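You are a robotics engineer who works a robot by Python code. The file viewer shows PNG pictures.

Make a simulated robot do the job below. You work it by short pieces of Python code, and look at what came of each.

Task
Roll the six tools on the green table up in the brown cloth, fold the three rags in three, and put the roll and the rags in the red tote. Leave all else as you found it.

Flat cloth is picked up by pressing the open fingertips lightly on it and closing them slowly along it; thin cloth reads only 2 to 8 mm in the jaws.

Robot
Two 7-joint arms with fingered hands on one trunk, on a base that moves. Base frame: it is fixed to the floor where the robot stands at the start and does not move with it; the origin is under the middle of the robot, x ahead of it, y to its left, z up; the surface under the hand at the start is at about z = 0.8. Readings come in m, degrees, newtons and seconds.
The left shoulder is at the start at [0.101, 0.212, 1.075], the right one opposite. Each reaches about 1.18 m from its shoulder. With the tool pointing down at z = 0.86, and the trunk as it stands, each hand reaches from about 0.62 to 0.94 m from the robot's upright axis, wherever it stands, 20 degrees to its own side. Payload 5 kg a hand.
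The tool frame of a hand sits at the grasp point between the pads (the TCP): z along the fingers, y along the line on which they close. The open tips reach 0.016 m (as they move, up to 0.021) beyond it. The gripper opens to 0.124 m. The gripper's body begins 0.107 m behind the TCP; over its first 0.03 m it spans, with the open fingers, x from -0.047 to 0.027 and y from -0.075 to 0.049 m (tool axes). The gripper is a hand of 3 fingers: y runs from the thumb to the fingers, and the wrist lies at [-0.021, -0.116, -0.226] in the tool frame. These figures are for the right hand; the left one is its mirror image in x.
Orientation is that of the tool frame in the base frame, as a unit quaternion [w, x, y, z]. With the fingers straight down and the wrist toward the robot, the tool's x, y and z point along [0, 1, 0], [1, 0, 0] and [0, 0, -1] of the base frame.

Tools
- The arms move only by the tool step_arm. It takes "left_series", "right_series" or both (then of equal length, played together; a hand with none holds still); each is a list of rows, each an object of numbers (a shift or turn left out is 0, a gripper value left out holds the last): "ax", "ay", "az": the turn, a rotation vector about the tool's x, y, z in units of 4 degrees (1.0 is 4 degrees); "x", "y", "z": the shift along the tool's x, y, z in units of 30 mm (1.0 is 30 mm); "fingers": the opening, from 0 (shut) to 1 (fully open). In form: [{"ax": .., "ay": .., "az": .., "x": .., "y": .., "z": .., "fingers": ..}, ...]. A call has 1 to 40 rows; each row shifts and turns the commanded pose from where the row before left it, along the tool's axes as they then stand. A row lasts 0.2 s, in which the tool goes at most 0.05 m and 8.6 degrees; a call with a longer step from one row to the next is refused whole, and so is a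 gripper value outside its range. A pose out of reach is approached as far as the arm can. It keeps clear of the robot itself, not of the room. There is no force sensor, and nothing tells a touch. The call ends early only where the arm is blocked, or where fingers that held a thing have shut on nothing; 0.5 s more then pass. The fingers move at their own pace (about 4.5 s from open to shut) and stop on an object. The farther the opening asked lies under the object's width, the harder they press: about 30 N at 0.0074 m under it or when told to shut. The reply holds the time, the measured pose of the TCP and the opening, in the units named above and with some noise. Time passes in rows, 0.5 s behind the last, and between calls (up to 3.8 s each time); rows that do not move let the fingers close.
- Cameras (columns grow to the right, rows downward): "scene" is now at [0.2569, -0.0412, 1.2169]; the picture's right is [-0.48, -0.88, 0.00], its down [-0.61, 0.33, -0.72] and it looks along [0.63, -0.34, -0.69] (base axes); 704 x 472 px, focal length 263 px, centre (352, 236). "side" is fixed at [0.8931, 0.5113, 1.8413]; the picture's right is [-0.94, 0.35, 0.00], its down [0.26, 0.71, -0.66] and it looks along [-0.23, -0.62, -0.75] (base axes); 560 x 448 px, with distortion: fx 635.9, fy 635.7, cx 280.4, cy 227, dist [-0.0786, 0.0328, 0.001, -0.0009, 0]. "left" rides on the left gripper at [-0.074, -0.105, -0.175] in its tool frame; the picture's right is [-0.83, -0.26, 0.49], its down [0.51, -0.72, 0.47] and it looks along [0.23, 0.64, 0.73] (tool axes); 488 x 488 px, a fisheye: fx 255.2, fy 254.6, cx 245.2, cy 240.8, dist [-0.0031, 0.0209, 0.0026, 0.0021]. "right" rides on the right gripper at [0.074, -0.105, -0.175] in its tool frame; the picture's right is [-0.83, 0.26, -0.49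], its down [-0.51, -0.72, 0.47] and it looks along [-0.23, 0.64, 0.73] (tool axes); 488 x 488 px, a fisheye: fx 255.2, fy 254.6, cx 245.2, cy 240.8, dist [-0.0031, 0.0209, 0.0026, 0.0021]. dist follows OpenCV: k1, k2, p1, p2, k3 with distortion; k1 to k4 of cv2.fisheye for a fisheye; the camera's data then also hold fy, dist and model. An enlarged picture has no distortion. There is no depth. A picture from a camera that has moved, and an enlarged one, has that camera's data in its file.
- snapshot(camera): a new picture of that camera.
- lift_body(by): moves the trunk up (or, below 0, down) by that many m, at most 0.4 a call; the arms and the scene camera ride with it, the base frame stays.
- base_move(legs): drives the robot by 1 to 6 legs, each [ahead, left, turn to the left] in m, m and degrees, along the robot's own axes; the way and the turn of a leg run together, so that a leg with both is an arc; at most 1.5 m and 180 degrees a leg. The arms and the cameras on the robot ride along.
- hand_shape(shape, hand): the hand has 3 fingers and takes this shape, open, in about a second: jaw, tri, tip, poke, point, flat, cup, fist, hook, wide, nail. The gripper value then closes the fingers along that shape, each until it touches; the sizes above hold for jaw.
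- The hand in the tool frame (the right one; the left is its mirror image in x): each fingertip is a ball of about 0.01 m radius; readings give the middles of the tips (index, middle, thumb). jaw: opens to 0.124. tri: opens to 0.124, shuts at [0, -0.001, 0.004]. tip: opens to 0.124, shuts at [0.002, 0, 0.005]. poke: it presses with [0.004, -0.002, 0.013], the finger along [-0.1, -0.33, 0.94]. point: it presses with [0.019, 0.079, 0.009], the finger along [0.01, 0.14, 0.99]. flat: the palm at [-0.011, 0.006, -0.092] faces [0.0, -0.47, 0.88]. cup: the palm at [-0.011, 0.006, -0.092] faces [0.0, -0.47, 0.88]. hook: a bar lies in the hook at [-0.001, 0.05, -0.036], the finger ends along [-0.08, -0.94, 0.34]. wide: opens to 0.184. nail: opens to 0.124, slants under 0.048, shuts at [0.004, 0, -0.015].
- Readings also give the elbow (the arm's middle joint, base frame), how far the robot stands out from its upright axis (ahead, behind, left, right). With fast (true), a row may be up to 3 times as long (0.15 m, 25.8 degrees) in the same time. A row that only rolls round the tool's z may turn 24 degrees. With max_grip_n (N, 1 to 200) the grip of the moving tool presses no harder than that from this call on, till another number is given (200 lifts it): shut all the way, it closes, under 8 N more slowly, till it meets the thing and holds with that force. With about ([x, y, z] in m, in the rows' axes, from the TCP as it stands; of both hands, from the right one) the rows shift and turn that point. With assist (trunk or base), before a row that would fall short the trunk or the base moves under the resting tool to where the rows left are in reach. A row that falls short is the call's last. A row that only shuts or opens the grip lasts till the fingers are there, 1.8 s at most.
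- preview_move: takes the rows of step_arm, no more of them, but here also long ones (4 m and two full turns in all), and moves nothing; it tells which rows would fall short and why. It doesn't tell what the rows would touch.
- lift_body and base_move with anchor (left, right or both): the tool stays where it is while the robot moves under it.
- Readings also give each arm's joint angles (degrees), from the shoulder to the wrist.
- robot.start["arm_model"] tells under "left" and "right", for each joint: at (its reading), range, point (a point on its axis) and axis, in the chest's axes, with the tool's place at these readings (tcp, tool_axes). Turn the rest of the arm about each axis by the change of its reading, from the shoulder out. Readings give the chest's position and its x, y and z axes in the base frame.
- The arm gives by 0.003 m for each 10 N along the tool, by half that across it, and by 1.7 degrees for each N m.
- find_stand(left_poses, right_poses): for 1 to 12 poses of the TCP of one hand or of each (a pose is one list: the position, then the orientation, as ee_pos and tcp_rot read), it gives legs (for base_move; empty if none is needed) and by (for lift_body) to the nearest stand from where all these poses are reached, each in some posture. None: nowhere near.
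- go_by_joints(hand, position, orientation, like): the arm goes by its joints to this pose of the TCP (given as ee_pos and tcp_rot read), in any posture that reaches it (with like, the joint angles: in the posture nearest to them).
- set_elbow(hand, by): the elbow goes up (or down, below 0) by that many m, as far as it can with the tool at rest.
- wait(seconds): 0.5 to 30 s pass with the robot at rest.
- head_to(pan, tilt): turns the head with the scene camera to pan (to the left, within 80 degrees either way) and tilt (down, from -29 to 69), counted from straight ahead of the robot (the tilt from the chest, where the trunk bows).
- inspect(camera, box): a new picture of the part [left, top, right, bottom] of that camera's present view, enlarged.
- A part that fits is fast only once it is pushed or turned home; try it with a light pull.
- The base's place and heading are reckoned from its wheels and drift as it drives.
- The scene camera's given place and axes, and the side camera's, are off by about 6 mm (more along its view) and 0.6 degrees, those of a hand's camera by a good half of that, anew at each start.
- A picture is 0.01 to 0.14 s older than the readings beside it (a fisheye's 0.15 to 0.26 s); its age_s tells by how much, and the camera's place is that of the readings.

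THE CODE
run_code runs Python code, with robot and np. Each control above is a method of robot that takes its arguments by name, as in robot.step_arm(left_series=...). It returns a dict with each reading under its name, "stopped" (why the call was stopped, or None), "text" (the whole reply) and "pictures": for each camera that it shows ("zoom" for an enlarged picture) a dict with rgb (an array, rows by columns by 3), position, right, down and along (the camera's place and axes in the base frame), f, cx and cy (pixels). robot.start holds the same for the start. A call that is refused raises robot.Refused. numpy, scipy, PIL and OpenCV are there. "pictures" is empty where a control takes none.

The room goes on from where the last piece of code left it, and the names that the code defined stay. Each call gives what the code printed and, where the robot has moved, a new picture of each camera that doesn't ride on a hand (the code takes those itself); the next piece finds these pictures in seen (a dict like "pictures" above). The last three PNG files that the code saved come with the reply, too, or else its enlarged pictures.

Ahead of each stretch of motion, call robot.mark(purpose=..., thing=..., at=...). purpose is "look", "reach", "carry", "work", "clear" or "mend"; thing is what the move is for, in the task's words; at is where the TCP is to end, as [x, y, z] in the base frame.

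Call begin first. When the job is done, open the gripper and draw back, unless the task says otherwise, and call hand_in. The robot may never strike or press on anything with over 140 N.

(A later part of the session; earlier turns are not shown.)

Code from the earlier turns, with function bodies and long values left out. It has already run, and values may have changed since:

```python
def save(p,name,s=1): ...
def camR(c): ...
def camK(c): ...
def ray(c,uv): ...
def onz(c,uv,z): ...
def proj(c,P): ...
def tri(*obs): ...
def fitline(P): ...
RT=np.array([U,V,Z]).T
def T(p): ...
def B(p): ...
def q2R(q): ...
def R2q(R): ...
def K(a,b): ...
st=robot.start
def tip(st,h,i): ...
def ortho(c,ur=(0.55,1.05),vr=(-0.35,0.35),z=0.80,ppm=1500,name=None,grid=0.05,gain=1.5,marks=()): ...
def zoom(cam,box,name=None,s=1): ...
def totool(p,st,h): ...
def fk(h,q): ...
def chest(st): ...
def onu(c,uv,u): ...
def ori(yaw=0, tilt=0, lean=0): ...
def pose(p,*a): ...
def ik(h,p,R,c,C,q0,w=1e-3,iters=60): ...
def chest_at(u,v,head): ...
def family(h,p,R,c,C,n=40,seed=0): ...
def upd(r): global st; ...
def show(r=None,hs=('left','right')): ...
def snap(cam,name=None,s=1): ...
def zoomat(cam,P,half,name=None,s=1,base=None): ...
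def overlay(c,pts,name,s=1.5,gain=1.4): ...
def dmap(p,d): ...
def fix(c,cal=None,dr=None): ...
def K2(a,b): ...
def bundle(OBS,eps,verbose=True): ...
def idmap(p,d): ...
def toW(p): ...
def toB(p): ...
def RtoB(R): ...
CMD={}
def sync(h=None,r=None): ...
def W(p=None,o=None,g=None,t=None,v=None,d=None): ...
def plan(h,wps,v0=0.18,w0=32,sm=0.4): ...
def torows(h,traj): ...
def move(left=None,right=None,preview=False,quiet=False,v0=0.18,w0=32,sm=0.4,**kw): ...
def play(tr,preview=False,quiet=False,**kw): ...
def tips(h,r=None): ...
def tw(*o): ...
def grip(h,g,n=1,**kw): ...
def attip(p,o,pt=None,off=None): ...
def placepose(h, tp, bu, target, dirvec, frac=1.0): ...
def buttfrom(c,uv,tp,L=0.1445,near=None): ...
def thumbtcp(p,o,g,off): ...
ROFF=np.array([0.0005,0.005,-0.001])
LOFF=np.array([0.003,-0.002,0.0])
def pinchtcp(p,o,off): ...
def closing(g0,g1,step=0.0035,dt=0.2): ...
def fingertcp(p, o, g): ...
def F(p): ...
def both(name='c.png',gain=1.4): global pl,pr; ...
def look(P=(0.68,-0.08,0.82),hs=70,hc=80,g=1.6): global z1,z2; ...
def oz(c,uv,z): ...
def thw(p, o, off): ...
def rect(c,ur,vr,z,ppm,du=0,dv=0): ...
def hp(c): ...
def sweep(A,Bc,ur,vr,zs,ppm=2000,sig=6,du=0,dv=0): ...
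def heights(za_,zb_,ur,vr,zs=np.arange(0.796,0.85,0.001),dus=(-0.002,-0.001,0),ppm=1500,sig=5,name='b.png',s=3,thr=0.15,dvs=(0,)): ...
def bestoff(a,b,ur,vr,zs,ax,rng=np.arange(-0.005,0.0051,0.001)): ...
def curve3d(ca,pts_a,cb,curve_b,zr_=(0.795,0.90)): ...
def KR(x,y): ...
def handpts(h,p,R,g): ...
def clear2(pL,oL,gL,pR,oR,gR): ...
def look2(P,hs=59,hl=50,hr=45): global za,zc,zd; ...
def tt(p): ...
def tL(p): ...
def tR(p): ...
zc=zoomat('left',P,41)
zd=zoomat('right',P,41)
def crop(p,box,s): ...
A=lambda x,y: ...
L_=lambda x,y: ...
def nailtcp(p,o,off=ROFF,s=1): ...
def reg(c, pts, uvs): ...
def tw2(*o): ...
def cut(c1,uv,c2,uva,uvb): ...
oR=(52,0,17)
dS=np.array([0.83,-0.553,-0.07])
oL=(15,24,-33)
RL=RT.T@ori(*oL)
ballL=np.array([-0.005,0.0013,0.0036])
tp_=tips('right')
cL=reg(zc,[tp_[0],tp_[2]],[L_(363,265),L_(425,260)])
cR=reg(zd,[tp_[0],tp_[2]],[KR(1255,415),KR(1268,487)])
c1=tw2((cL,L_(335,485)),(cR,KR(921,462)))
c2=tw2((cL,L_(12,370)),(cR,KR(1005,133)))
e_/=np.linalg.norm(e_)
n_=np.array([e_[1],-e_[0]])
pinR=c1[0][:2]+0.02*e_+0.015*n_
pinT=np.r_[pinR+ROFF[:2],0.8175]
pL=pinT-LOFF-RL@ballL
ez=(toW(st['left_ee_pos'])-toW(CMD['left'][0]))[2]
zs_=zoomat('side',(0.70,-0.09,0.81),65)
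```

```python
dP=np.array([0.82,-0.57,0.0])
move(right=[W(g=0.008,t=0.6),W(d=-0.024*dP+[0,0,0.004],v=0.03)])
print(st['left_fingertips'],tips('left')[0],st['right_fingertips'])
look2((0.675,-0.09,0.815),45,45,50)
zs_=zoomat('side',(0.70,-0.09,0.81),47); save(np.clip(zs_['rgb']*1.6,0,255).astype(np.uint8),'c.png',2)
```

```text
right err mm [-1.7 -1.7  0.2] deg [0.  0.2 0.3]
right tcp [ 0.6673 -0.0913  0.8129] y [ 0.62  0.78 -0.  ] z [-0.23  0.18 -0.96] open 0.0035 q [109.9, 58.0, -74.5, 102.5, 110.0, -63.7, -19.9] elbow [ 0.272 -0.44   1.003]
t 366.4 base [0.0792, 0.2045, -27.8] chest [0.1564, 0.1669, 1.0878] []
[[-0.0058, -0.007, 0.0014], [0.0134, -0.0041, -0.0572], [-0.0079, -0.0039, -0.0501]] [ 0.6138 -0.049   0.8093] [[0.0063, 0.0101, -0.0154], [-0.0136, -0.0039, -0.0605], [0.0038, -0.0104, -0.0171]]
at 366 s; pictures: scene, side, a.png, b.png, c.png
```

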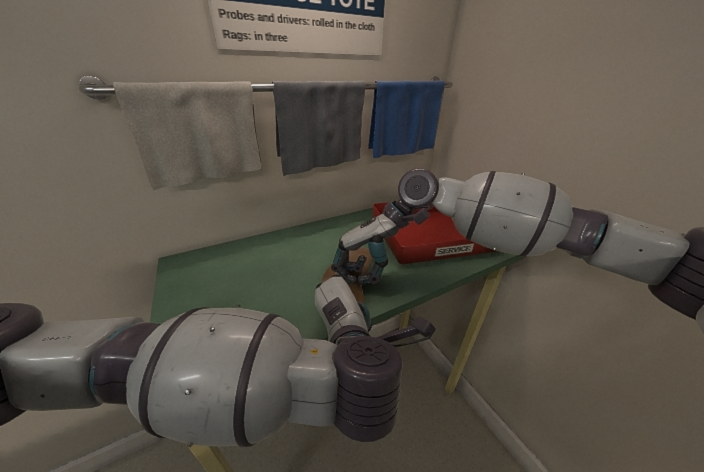

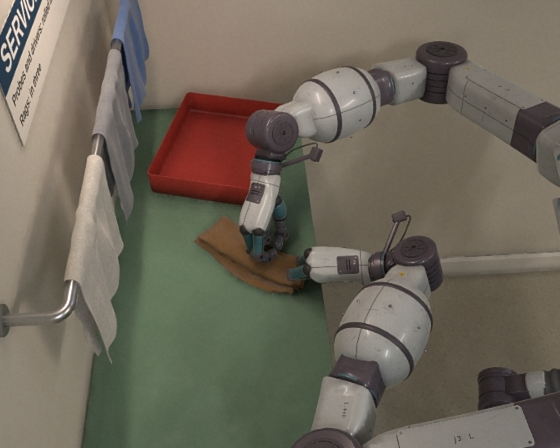

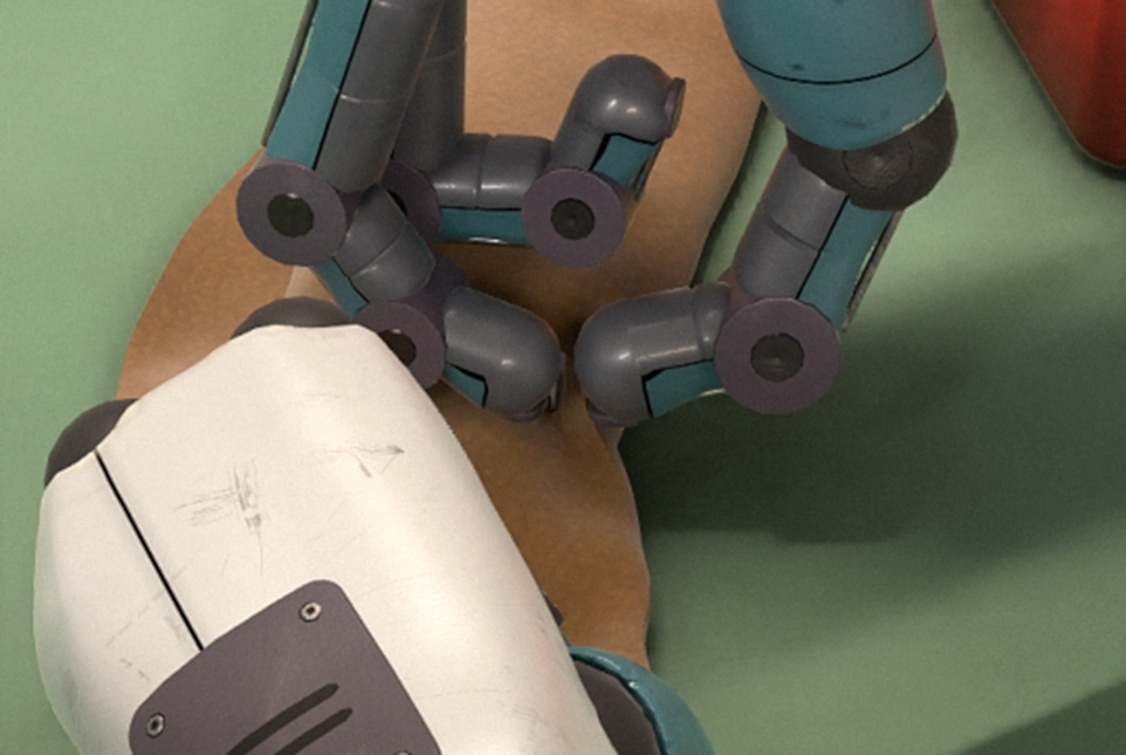

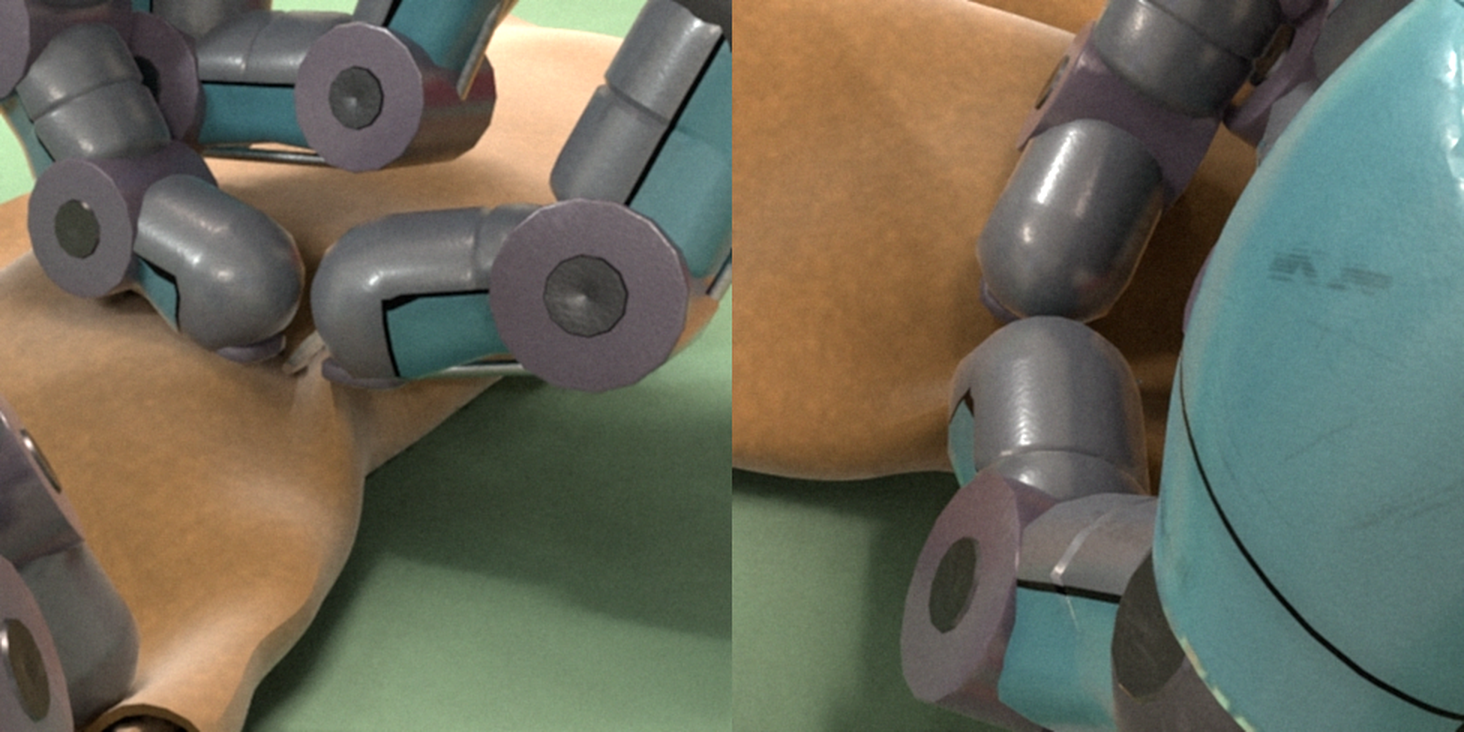

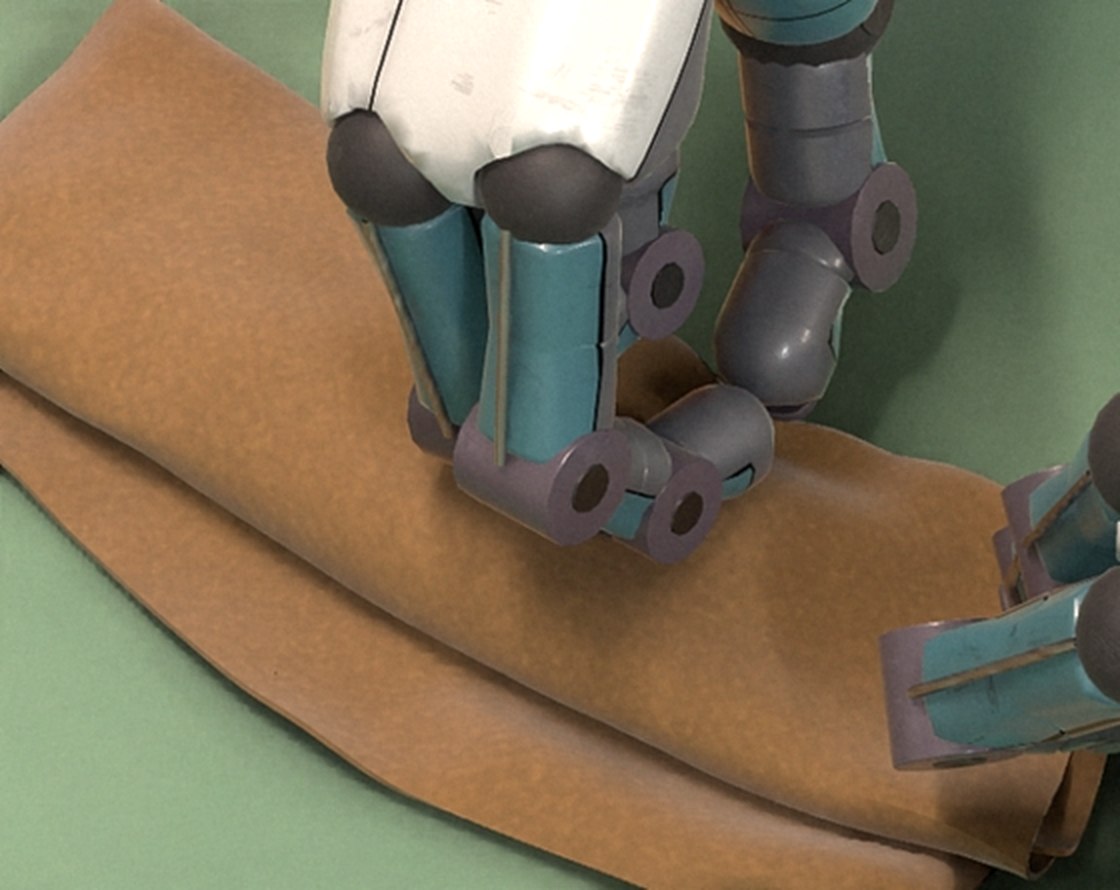

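```python
za=zoomat('scene',(0.668,-0.088,0.813),22); save(np.clip(za['rgb']*2.8,0,255).astype(np.uint8),'a.png',1.6)
zc=zoomat('left',(0.668,-0.088,0.813),22); zd=zoomat('right',(0.668,-0.088,0.813),30)
save(np.clip(np.hstack([zc['rgb'],zd['rgb']])*2.2,0,255).astype(np.uint8),'b.png',1.5)
print(tips('right'))
```

```text
[[ 0.6723 -0.0821  0.8295]
 [ 0.689  -0.113   0.8667]
 [ 0.6618 -0.1     0.8304]]
at 366 s; pictures: a.png, b.png
```

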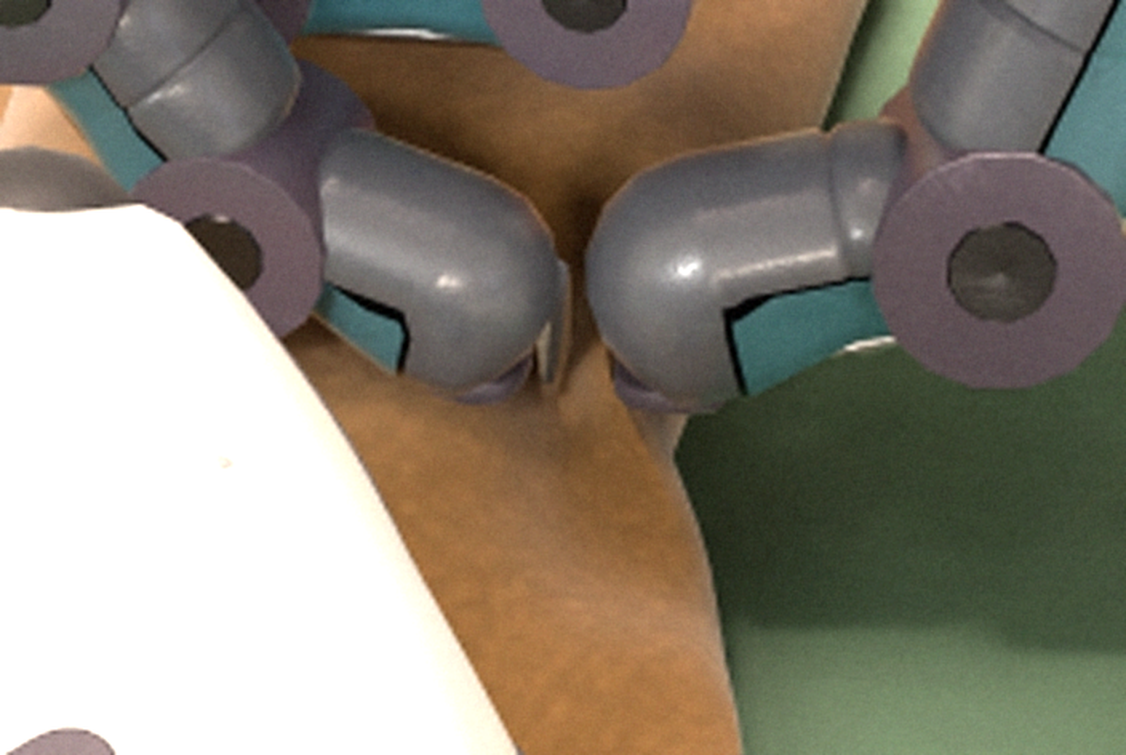

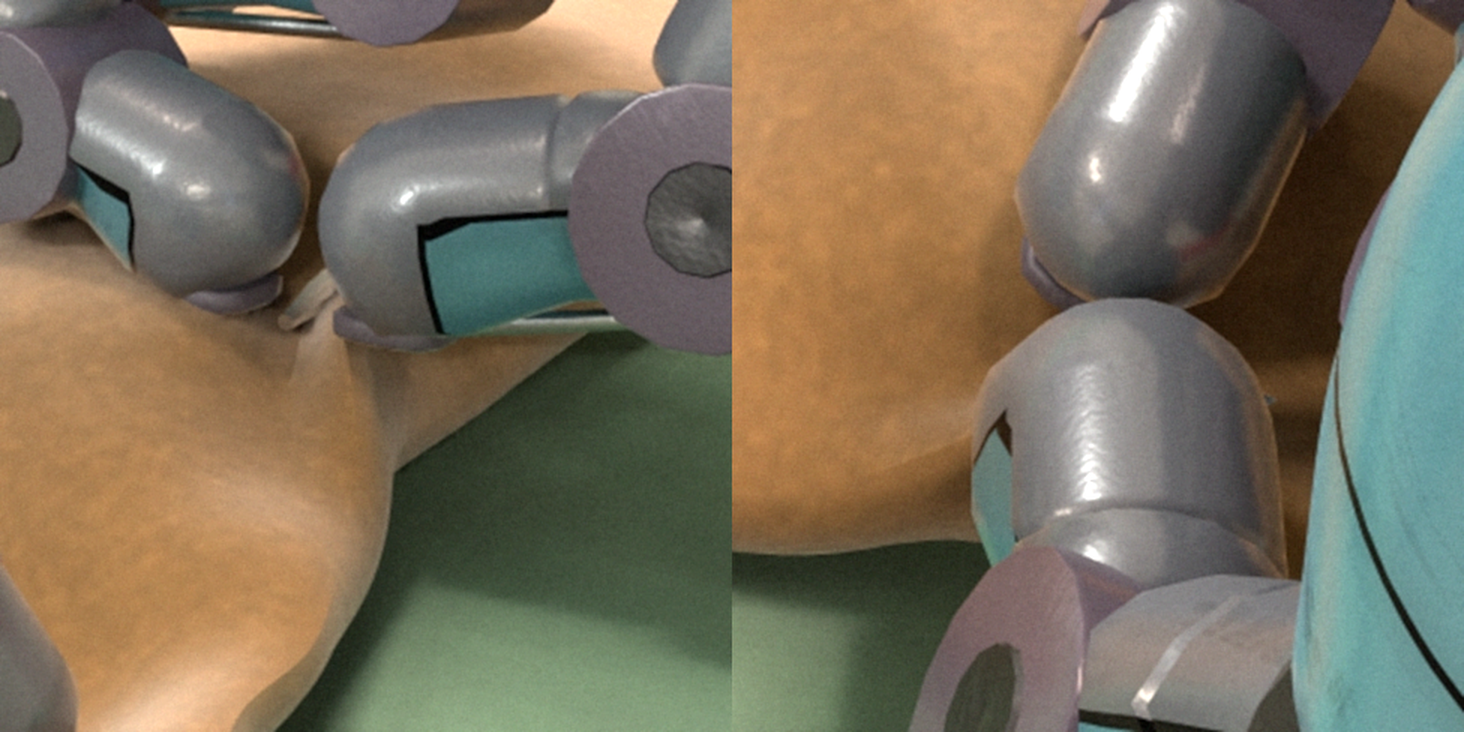

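```python
tp_=tips('right')
cL=reg(zc,[tp_[0],tp_[2]],[L_(222,205),L_(408,247)]); cS=reg(za,[tp_[0],tp_[2]],[A(463,292),A(686,290)]); cR=reg(zd,[tp_[0],tp_[2]],[KR(1128,200),KR(1125,432)])
tipP=tw2((cL,L_(284,323)),(cS,A(548,392))); print('tip',tipP)
hole=tw2((cS,A(565,262)),(cR,KR(1272,400))); print('hole',hole)
print('index nail edge',tw2((cL,L_(277,295)),(cS,A(527,372))),'thumb nail edge',tw2((cL,L_(337,322)),(cS,A(615,380))))
print('left err',(toW(st['left_ee_pos'])-toW(CMD['left'][0])).round(4), toW(st['right_ee_pos']))
zc2=zoomat('left',(0.62,-0.05,0.812),45); zd2=zoomat('right',(0.625,-0.05,0.812),45)
save(np.clip(np.hstack([zc2['rgb'],zd2['rgb']])*1.8,0,255).astype(np.uint8),'b.png',1.5)
```

```text
left shift [-0.0053 -0.0075  0.0038] res [-2.1  1.4  2.2 -1.4]
scene shift [-0.0008 -0.0047  0.0033] res [-0.7 -0.3  0.9  0.2]
right shift [ 0.0016 -0.0005  0.0028] res [ 2.8 -0.2 -2.5  0.1]
tip (array([ 0.6658, -0.0879,  0.8202]), array([0.0002, 0.0002]))
hole (array([ 0.6796, -0.0973,  0.8206]), array([0.0001, 0.0001]))
index nail edge (array([ 0.6679, -0.0872,  0.8218]), array([0.0007, 0.0007])) thumb nail edge (array([ 0.6624, -0.0927,  0.8221]), array([0.0001, 0.0001]))
left err [-0.002  -0.0019  0.0056] [ 0.6671 -0.0909  0.8129]
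at 366 s; pictures: b.png
```

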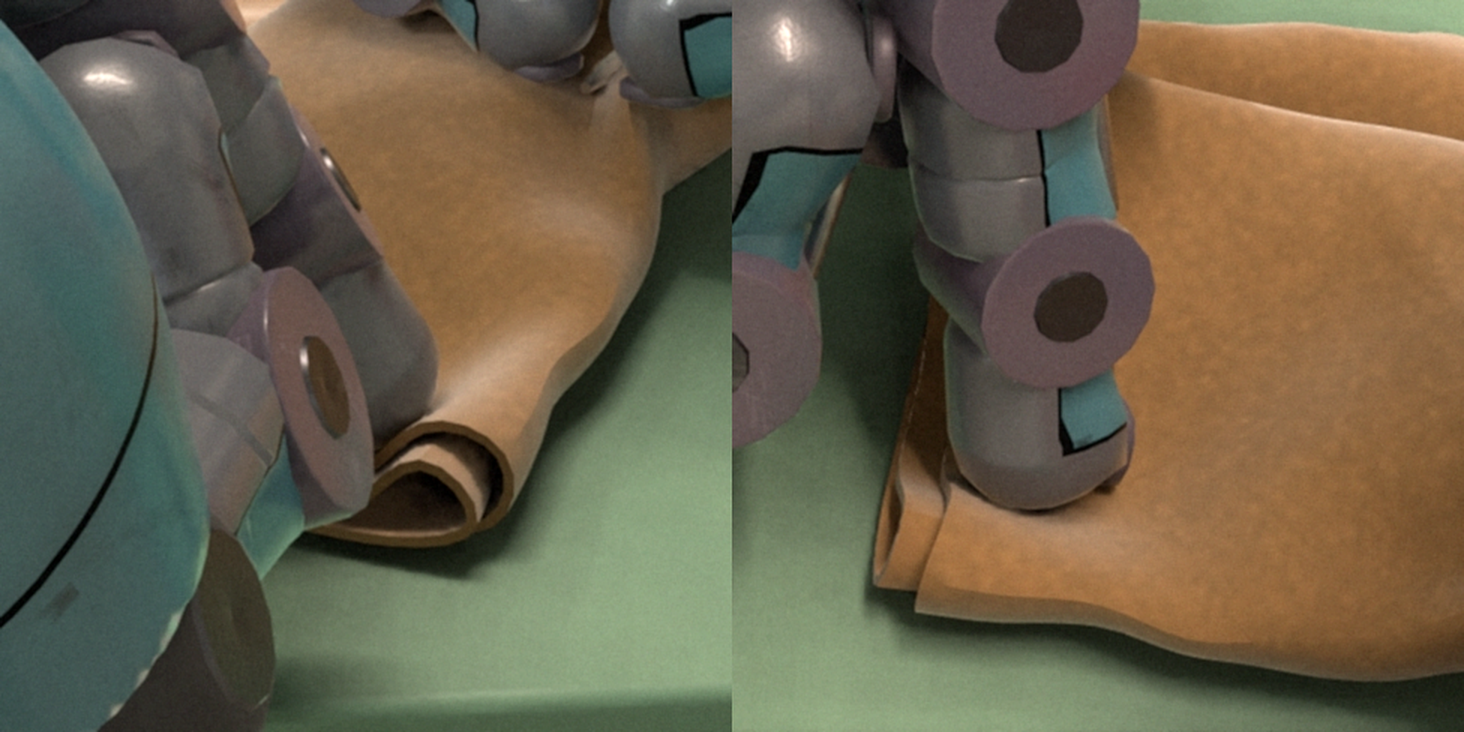

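```python
robot.mark(purpose="mend",thing="the white tool",at=F(toW(CMD['right'][0])+0.03*dP))
move(right=[W(d=0.003*dP+np.array([0.0007,0.001,-0.0012]),t=0.3)],quiet=True,sm=0.2)
grip('right',0.0)
move(right=[W(d=0.018*dP+[0,0,-0.002],v=0.02)])
print(st['right_fingertips'],tips('left')[0])
za=zoomat('scene',(0.685,-0.10,0.815),26); save(np.clip(za['rgb']*2.8,0,255).astype(np.uint8),'a.png',1.6)
zc=zoomat('left',(0.675,-0.09,0.815),30); zd=zoomat('right',(0.685,-0.10,0.815),40)
save(np.clip(np.hstack([zc['rgb'],zd['rgb']])*2.0,0,255).astype(np.uint8),'b.png',1.5)
```

```text
right open 0.0 [[0.007, 0.0082, -0.0151], [-0.0128, -0.0039, -0.0637], [0.0025, -0.0077, -0.0177]] err [-1.2 -1.1 -0.2]
right err mm [-3.3  0.   1.1] deg [0.1 0.2 0.1]
right tcp [ 0.6836 -0.1005  0.8106] y [ 0.62  0.79 -0.  ] z [-0.23  0.18 -0.96] open 0.0 q [109.6, 56.7, -73.9, 99.1, 110.6, -64.8, -22.1] elbow [ 0.281 -0.435  1.   ]
t 370.0 base [0.0792, 0.2045, -27.8] chest [0.1563, 0.1673, 1.0878] []
[[0.0068, 0.0072, -0.0153], [-0.0114, -0.0031, -0.0698], [0.002, -0.0083, -0.0167]] [ 0.6153 -0.0494  0.8105]
at 370 s; pictures: scene, side, a.png, b.png
```

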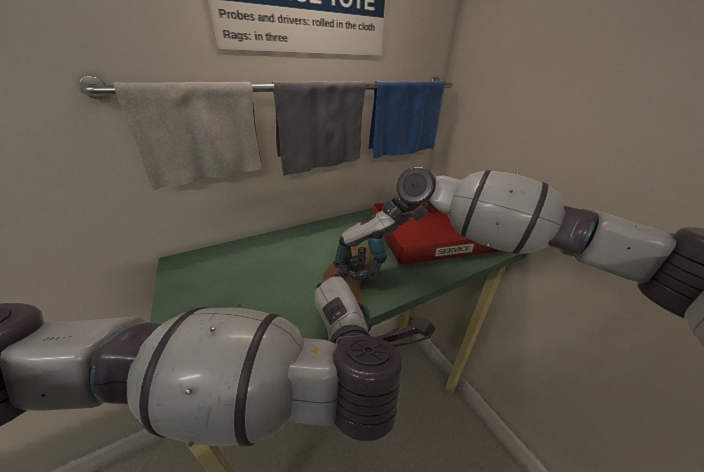

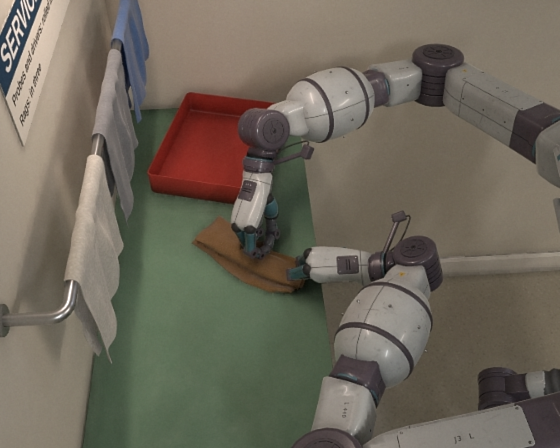

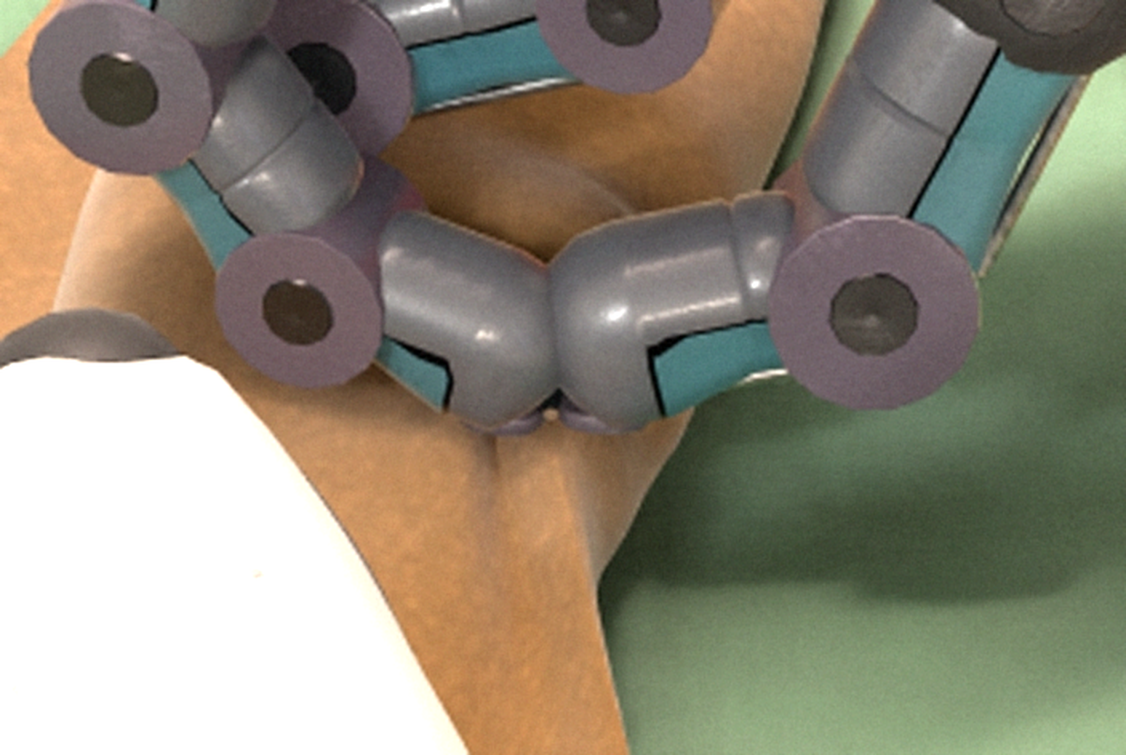

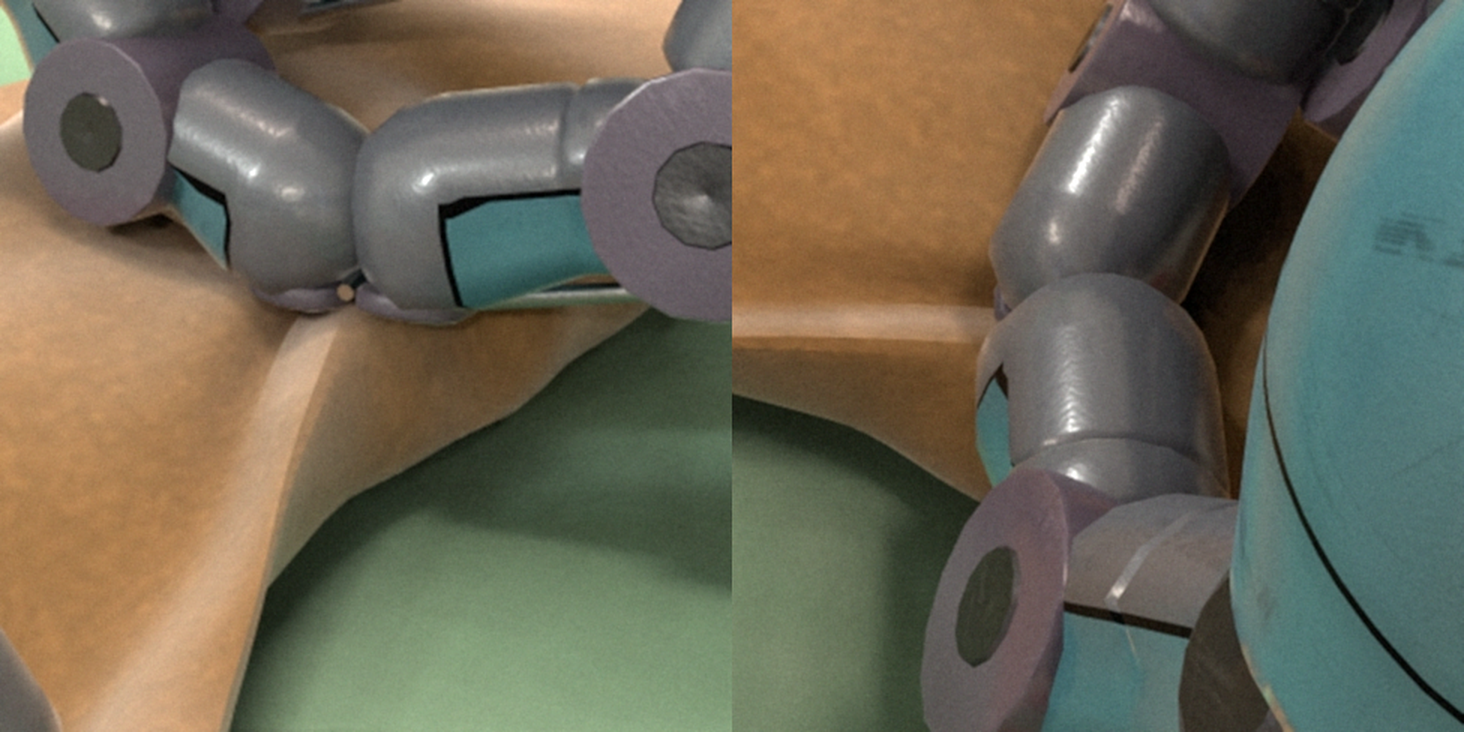

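```python
zs_=zoomat('side',(0.76,-0.14,0.81),47); save(np.clip(zs_['rgb']*1.7,0,255).astype(np.uint8),'a.png',2)
ortho(zs_,(0.66,0.88),(-0.26,-0.04),z=0.815,ppm=3600,name='b.png',grid=0.02,gain=1.7)
za=zoomat('scene',(0.76,-0.15,0.815),45); save(np.clip(za['rgb']*2.0,0,255).astype(np.uint8),'c.png',1.6)
```

```text
at 370 s; pictures: a.png, b.png, c.png
```

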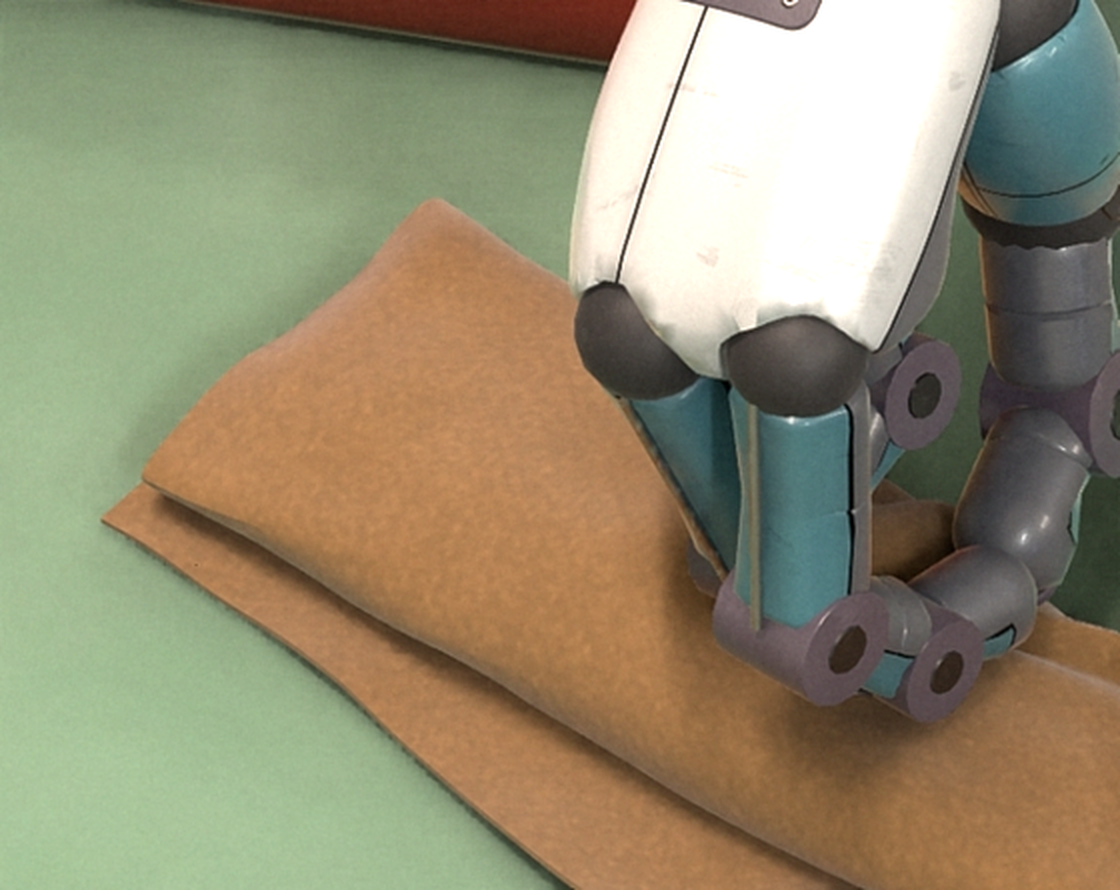

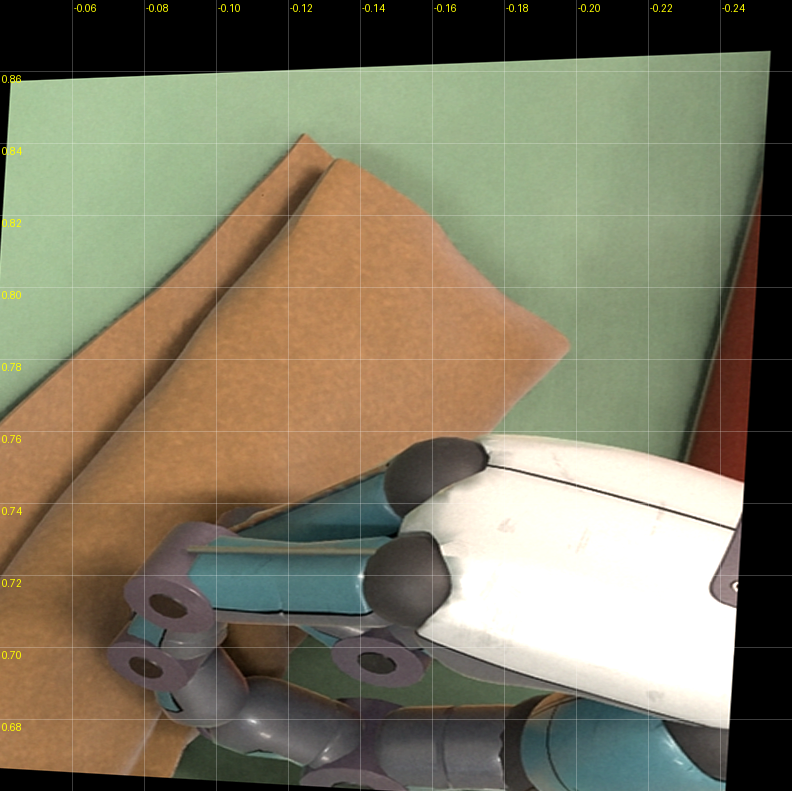

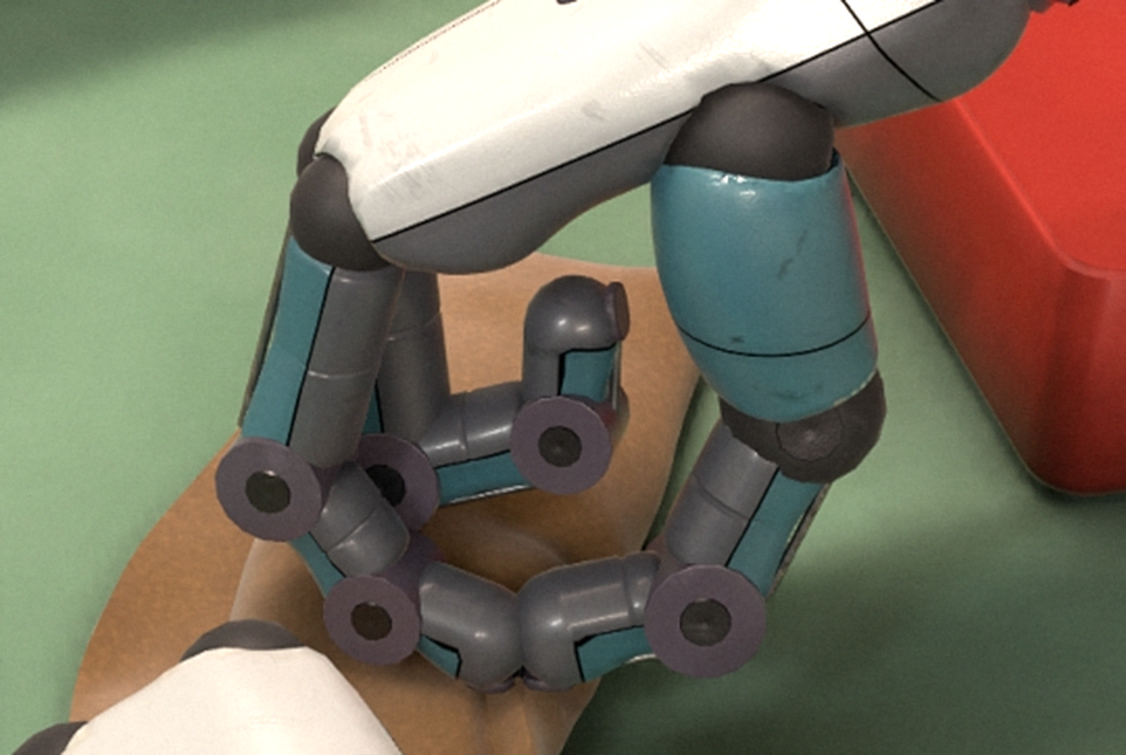

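```python
pc=toW(CMD['right'][0]); R0=RT.T@ori(*oR); pinch=pc+R0@np.array([0.004,0,-0.007])
for l in (10,5,0,-5):
    o2=(52,0,l); R2=RT.T@ori(*o2); p2=pinch+0.005*dP+[0,0,0.010]-R2@np.array([0.004,0,-0.007])
    print(l,clear2(toW(CMD['left'][0]),oL,0.0,p2+R2@np.array([0,0,-0.018]),o2,0.0))
oR=(52,0,0); R2=RT.T@ori(*oR); p2=pinch+0.005*dP+[0,0,0.010]-R2@np.array([0.004,0,-0.007])
r=move(left=[W(d=(0,0,-0.002),t=0.3)],right=[W(p2,oR,t=1.4)],preview=True)
if 'every row is in reach' in r['text'] and clear2(toW(CMD['left'][0]),oL,0.0,p2+R2@np.array([0,0,-0.018]),oR,0.0)[0]>0.015:
    move(left=[W(d=(0,0,-0.002),t=0.3)],right=[W(p2,oR,t=1.4)])
    print(st['right_fingertips'],tips('left')[0])
    za=zoomat('scene',(0.685,-0.10,0.825),30); save(np.clip(za['rgb']*2.6,0,255).astype(np.uint8),'a.png',1.6)
    zc=zoomat('left',(0.675,-0.09,0.82),36); zd=zoomat('right',(0.685,-0.10,0.825),45)
    save(np.clip(np.hstack([zc['rgb'],zd['rgb']])*2.0,0,255).astype(np.uint8),'b.png',1.5)
    zs_=zoomat('side',(0.72,-0.11,0.81),55); save(np.clip(zs_['rgb']*1.7,0,255).astype(np.uint8),'c.png',2)
```

```text
10 (np.float64(0.05), np.int64(0), np.int64(0))
5 (np.float64(0.049), np.int64(0), np.int64(0))
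0 (np.float64(0.048), np.int64(0), np.int64(0))
-5 (np.float64(0.046), np.int64(1), np.int64(1))
9 rows; every row is in reach
left fingertips at the last pose, as now bent (base frame): [[0.576, -0.223, 0.804], [0.564, -0.175, 0.84], [0.561, -0.197, 0.845]]
right fingertips at the last pose, as now bent (base frame): [[0.634, -0.29, 0.835], [0.637, -0.311, 0.891], [0.624, -0.301, 0.837]]
left err mm [-0.6 -2.9  7.8] deg [-0.2 -0.4 -0.4]
right err mm [-2.6 -1.4 -0.8] deg [0.1 0.2 0.3]
left tcp [ 0.6209 -0.0429  0.8105] y [0.88 0.24 0.41] z [ 0.47 -0.44 -0.76] open 0.0 q [111.6, 18.4, -98.9, 128.4, 3.2, -107.6, 131.7] elbow [0.622 0.438 0.947]
right tcp [ 0.6901 -0.1062  0.8196] y [ 0.62  0.78 -0.  ] z [-0.  0. -1.] open 0.0 q [112.8, 59.7, -76.0, 108.7, 94.6, -58.6, -17.5] elbow [ 0.262 -0.446  1.018]
t 372.4 base [0.0792, 0.2044, -27.8] chest [0.1567, 0.1666, 1.0866] []
[[0.0077, 0.0068, -0.0144], [-0.0124, -0.0052, -0.0637], [0.0029, -0.0086, -0.016]] [ 0.6129 -0.0499  0.8094]
at 373 s; pictures: scene, side, a.png, b.png, c.png
```

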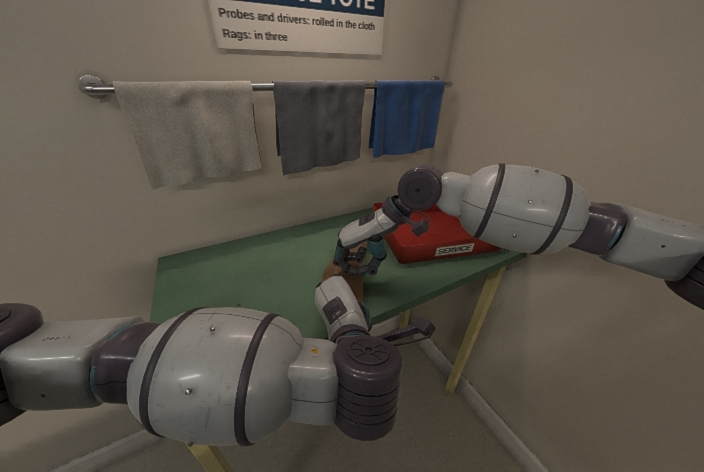

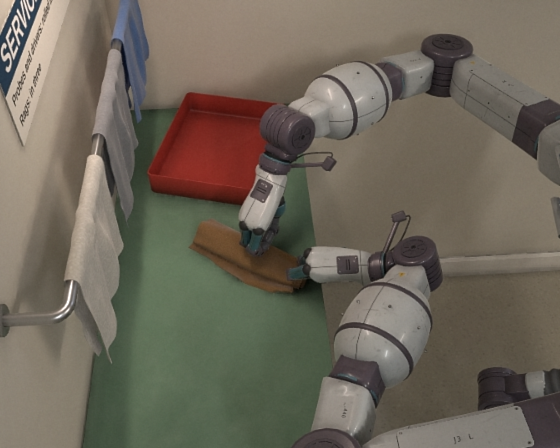

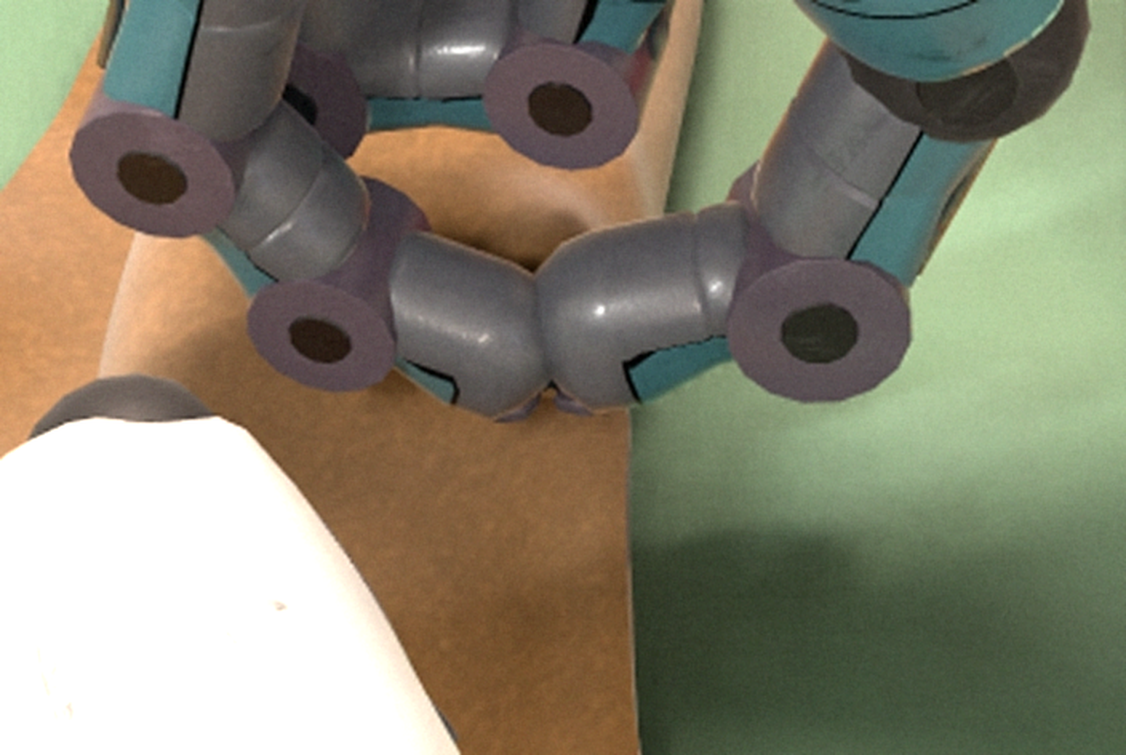

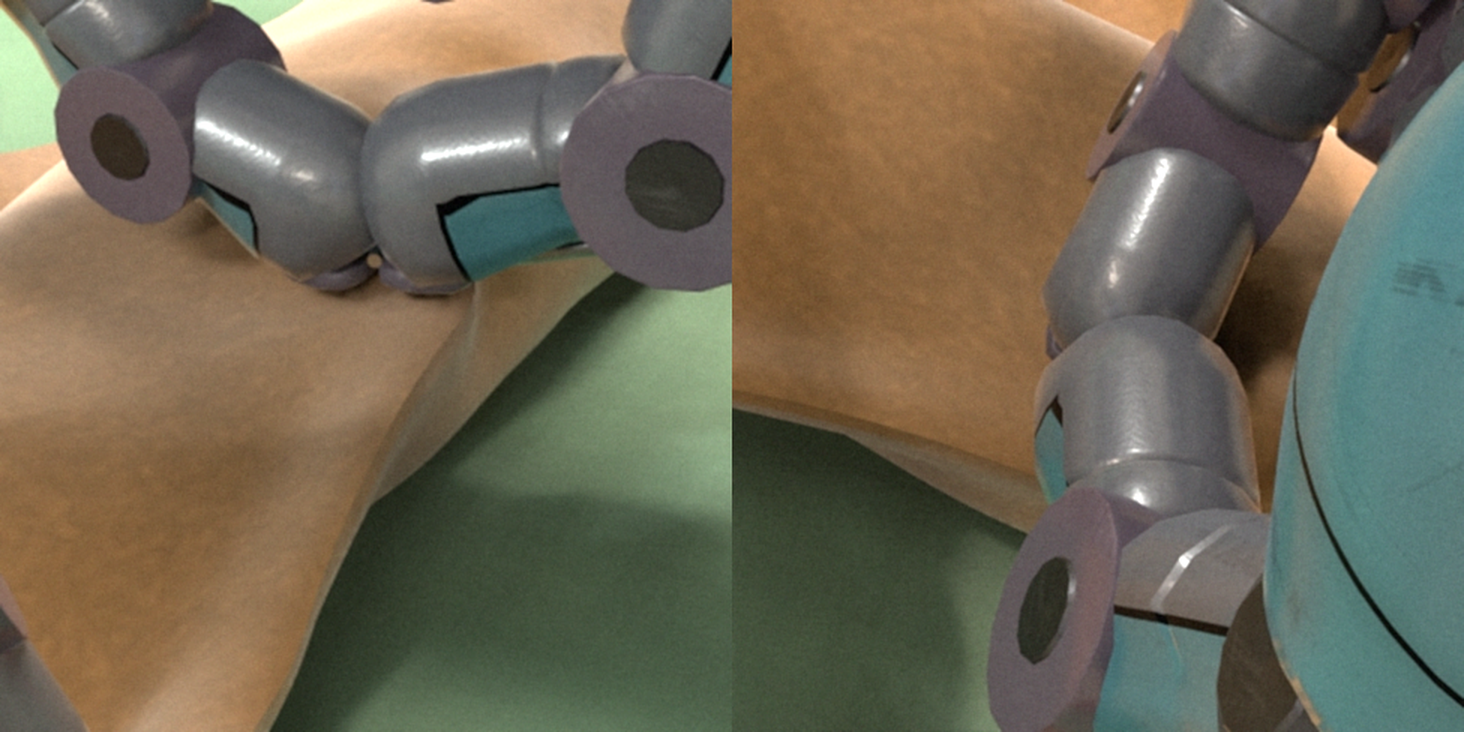

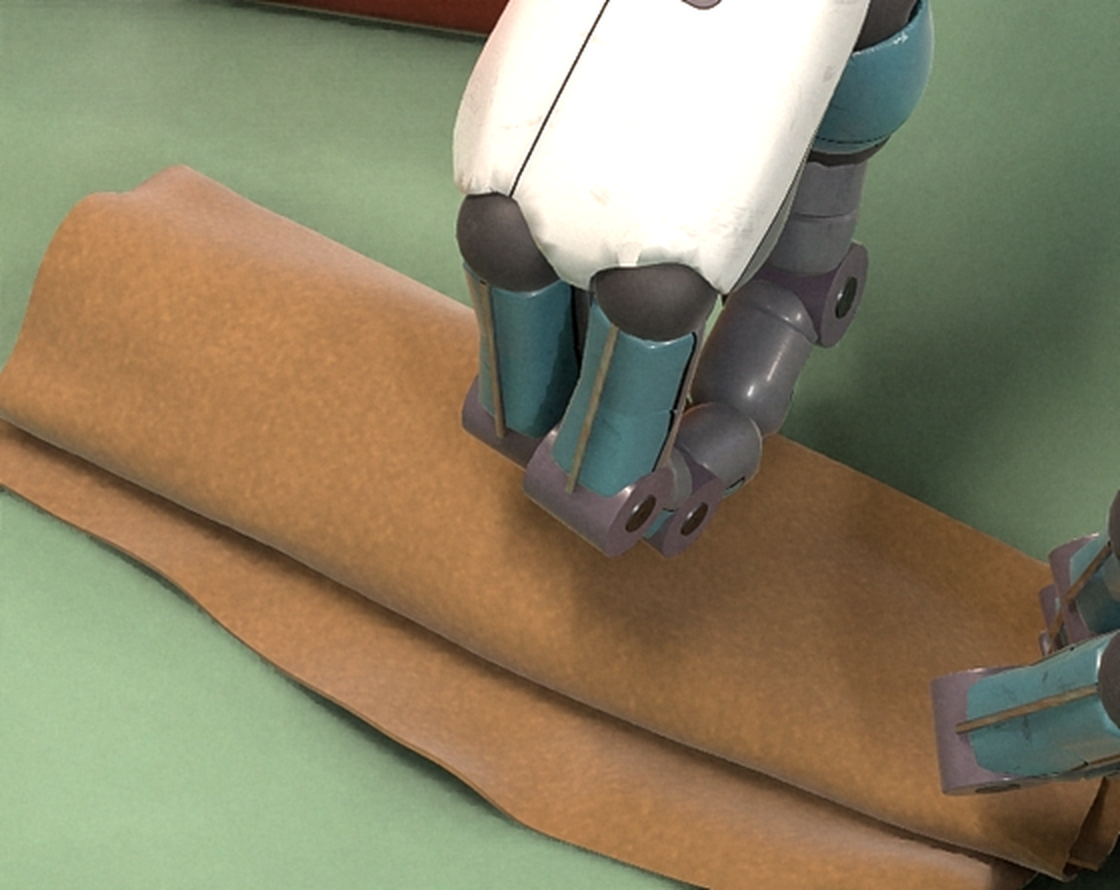

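```python
move(right=[W(d=0.005*dP+[0,0,0.001],t=0.5)])
grip('right',0.014)
zc=zoomat('left',(0.685,-0.10,0.825),30); za=zoomat('scene',(0.69,-0.105,0.825),26)
save(np.clip(za['rgb']*2.6,0,255).astype(np.uint8),'a.png',1.6); zd=zoomat('right',(0.69,-0.105,0.825),40)
save(np.clip(np.hstack([zc['rgb'],zd['rgb']])*2.0,0,255).astype(np.uint8),'b.png',1.5)
zs_=zoomat('side',(0.73,-0.11,0.81),60); save(np.clip(zs_['rgb']*1.7,0,255).astype(np.uint8),'c.png',2)
```

```text
right err mm [-1.9 -1.  -0.6] deg [0.1 0.2 0.3]
right tcp [ 0.6949 -0.1086  0.8208] y [ 0.62  0.78 -0.  ] z [-0.  0. -1.] open 0.0 q [112.8, 59.4, -75.8, 107.9, 94.9, -58.8, -18.1] elbow [ 0.265 -0.445  1.017]
t 374.2 base [0.0792, 0.2044, -27.8] chest [0.1566, 0.1668, 1.0866] []
right open 0.0129 [[0.0047, 0.0171, -0.0134], [-0.0114, -0.0048, -0.0568], [0.0026, -0.0183, -0.017]] err [-1.8 -1.6  0. ]
at 376 s; pictures: scene, side, a.png, b.png, c.png
```

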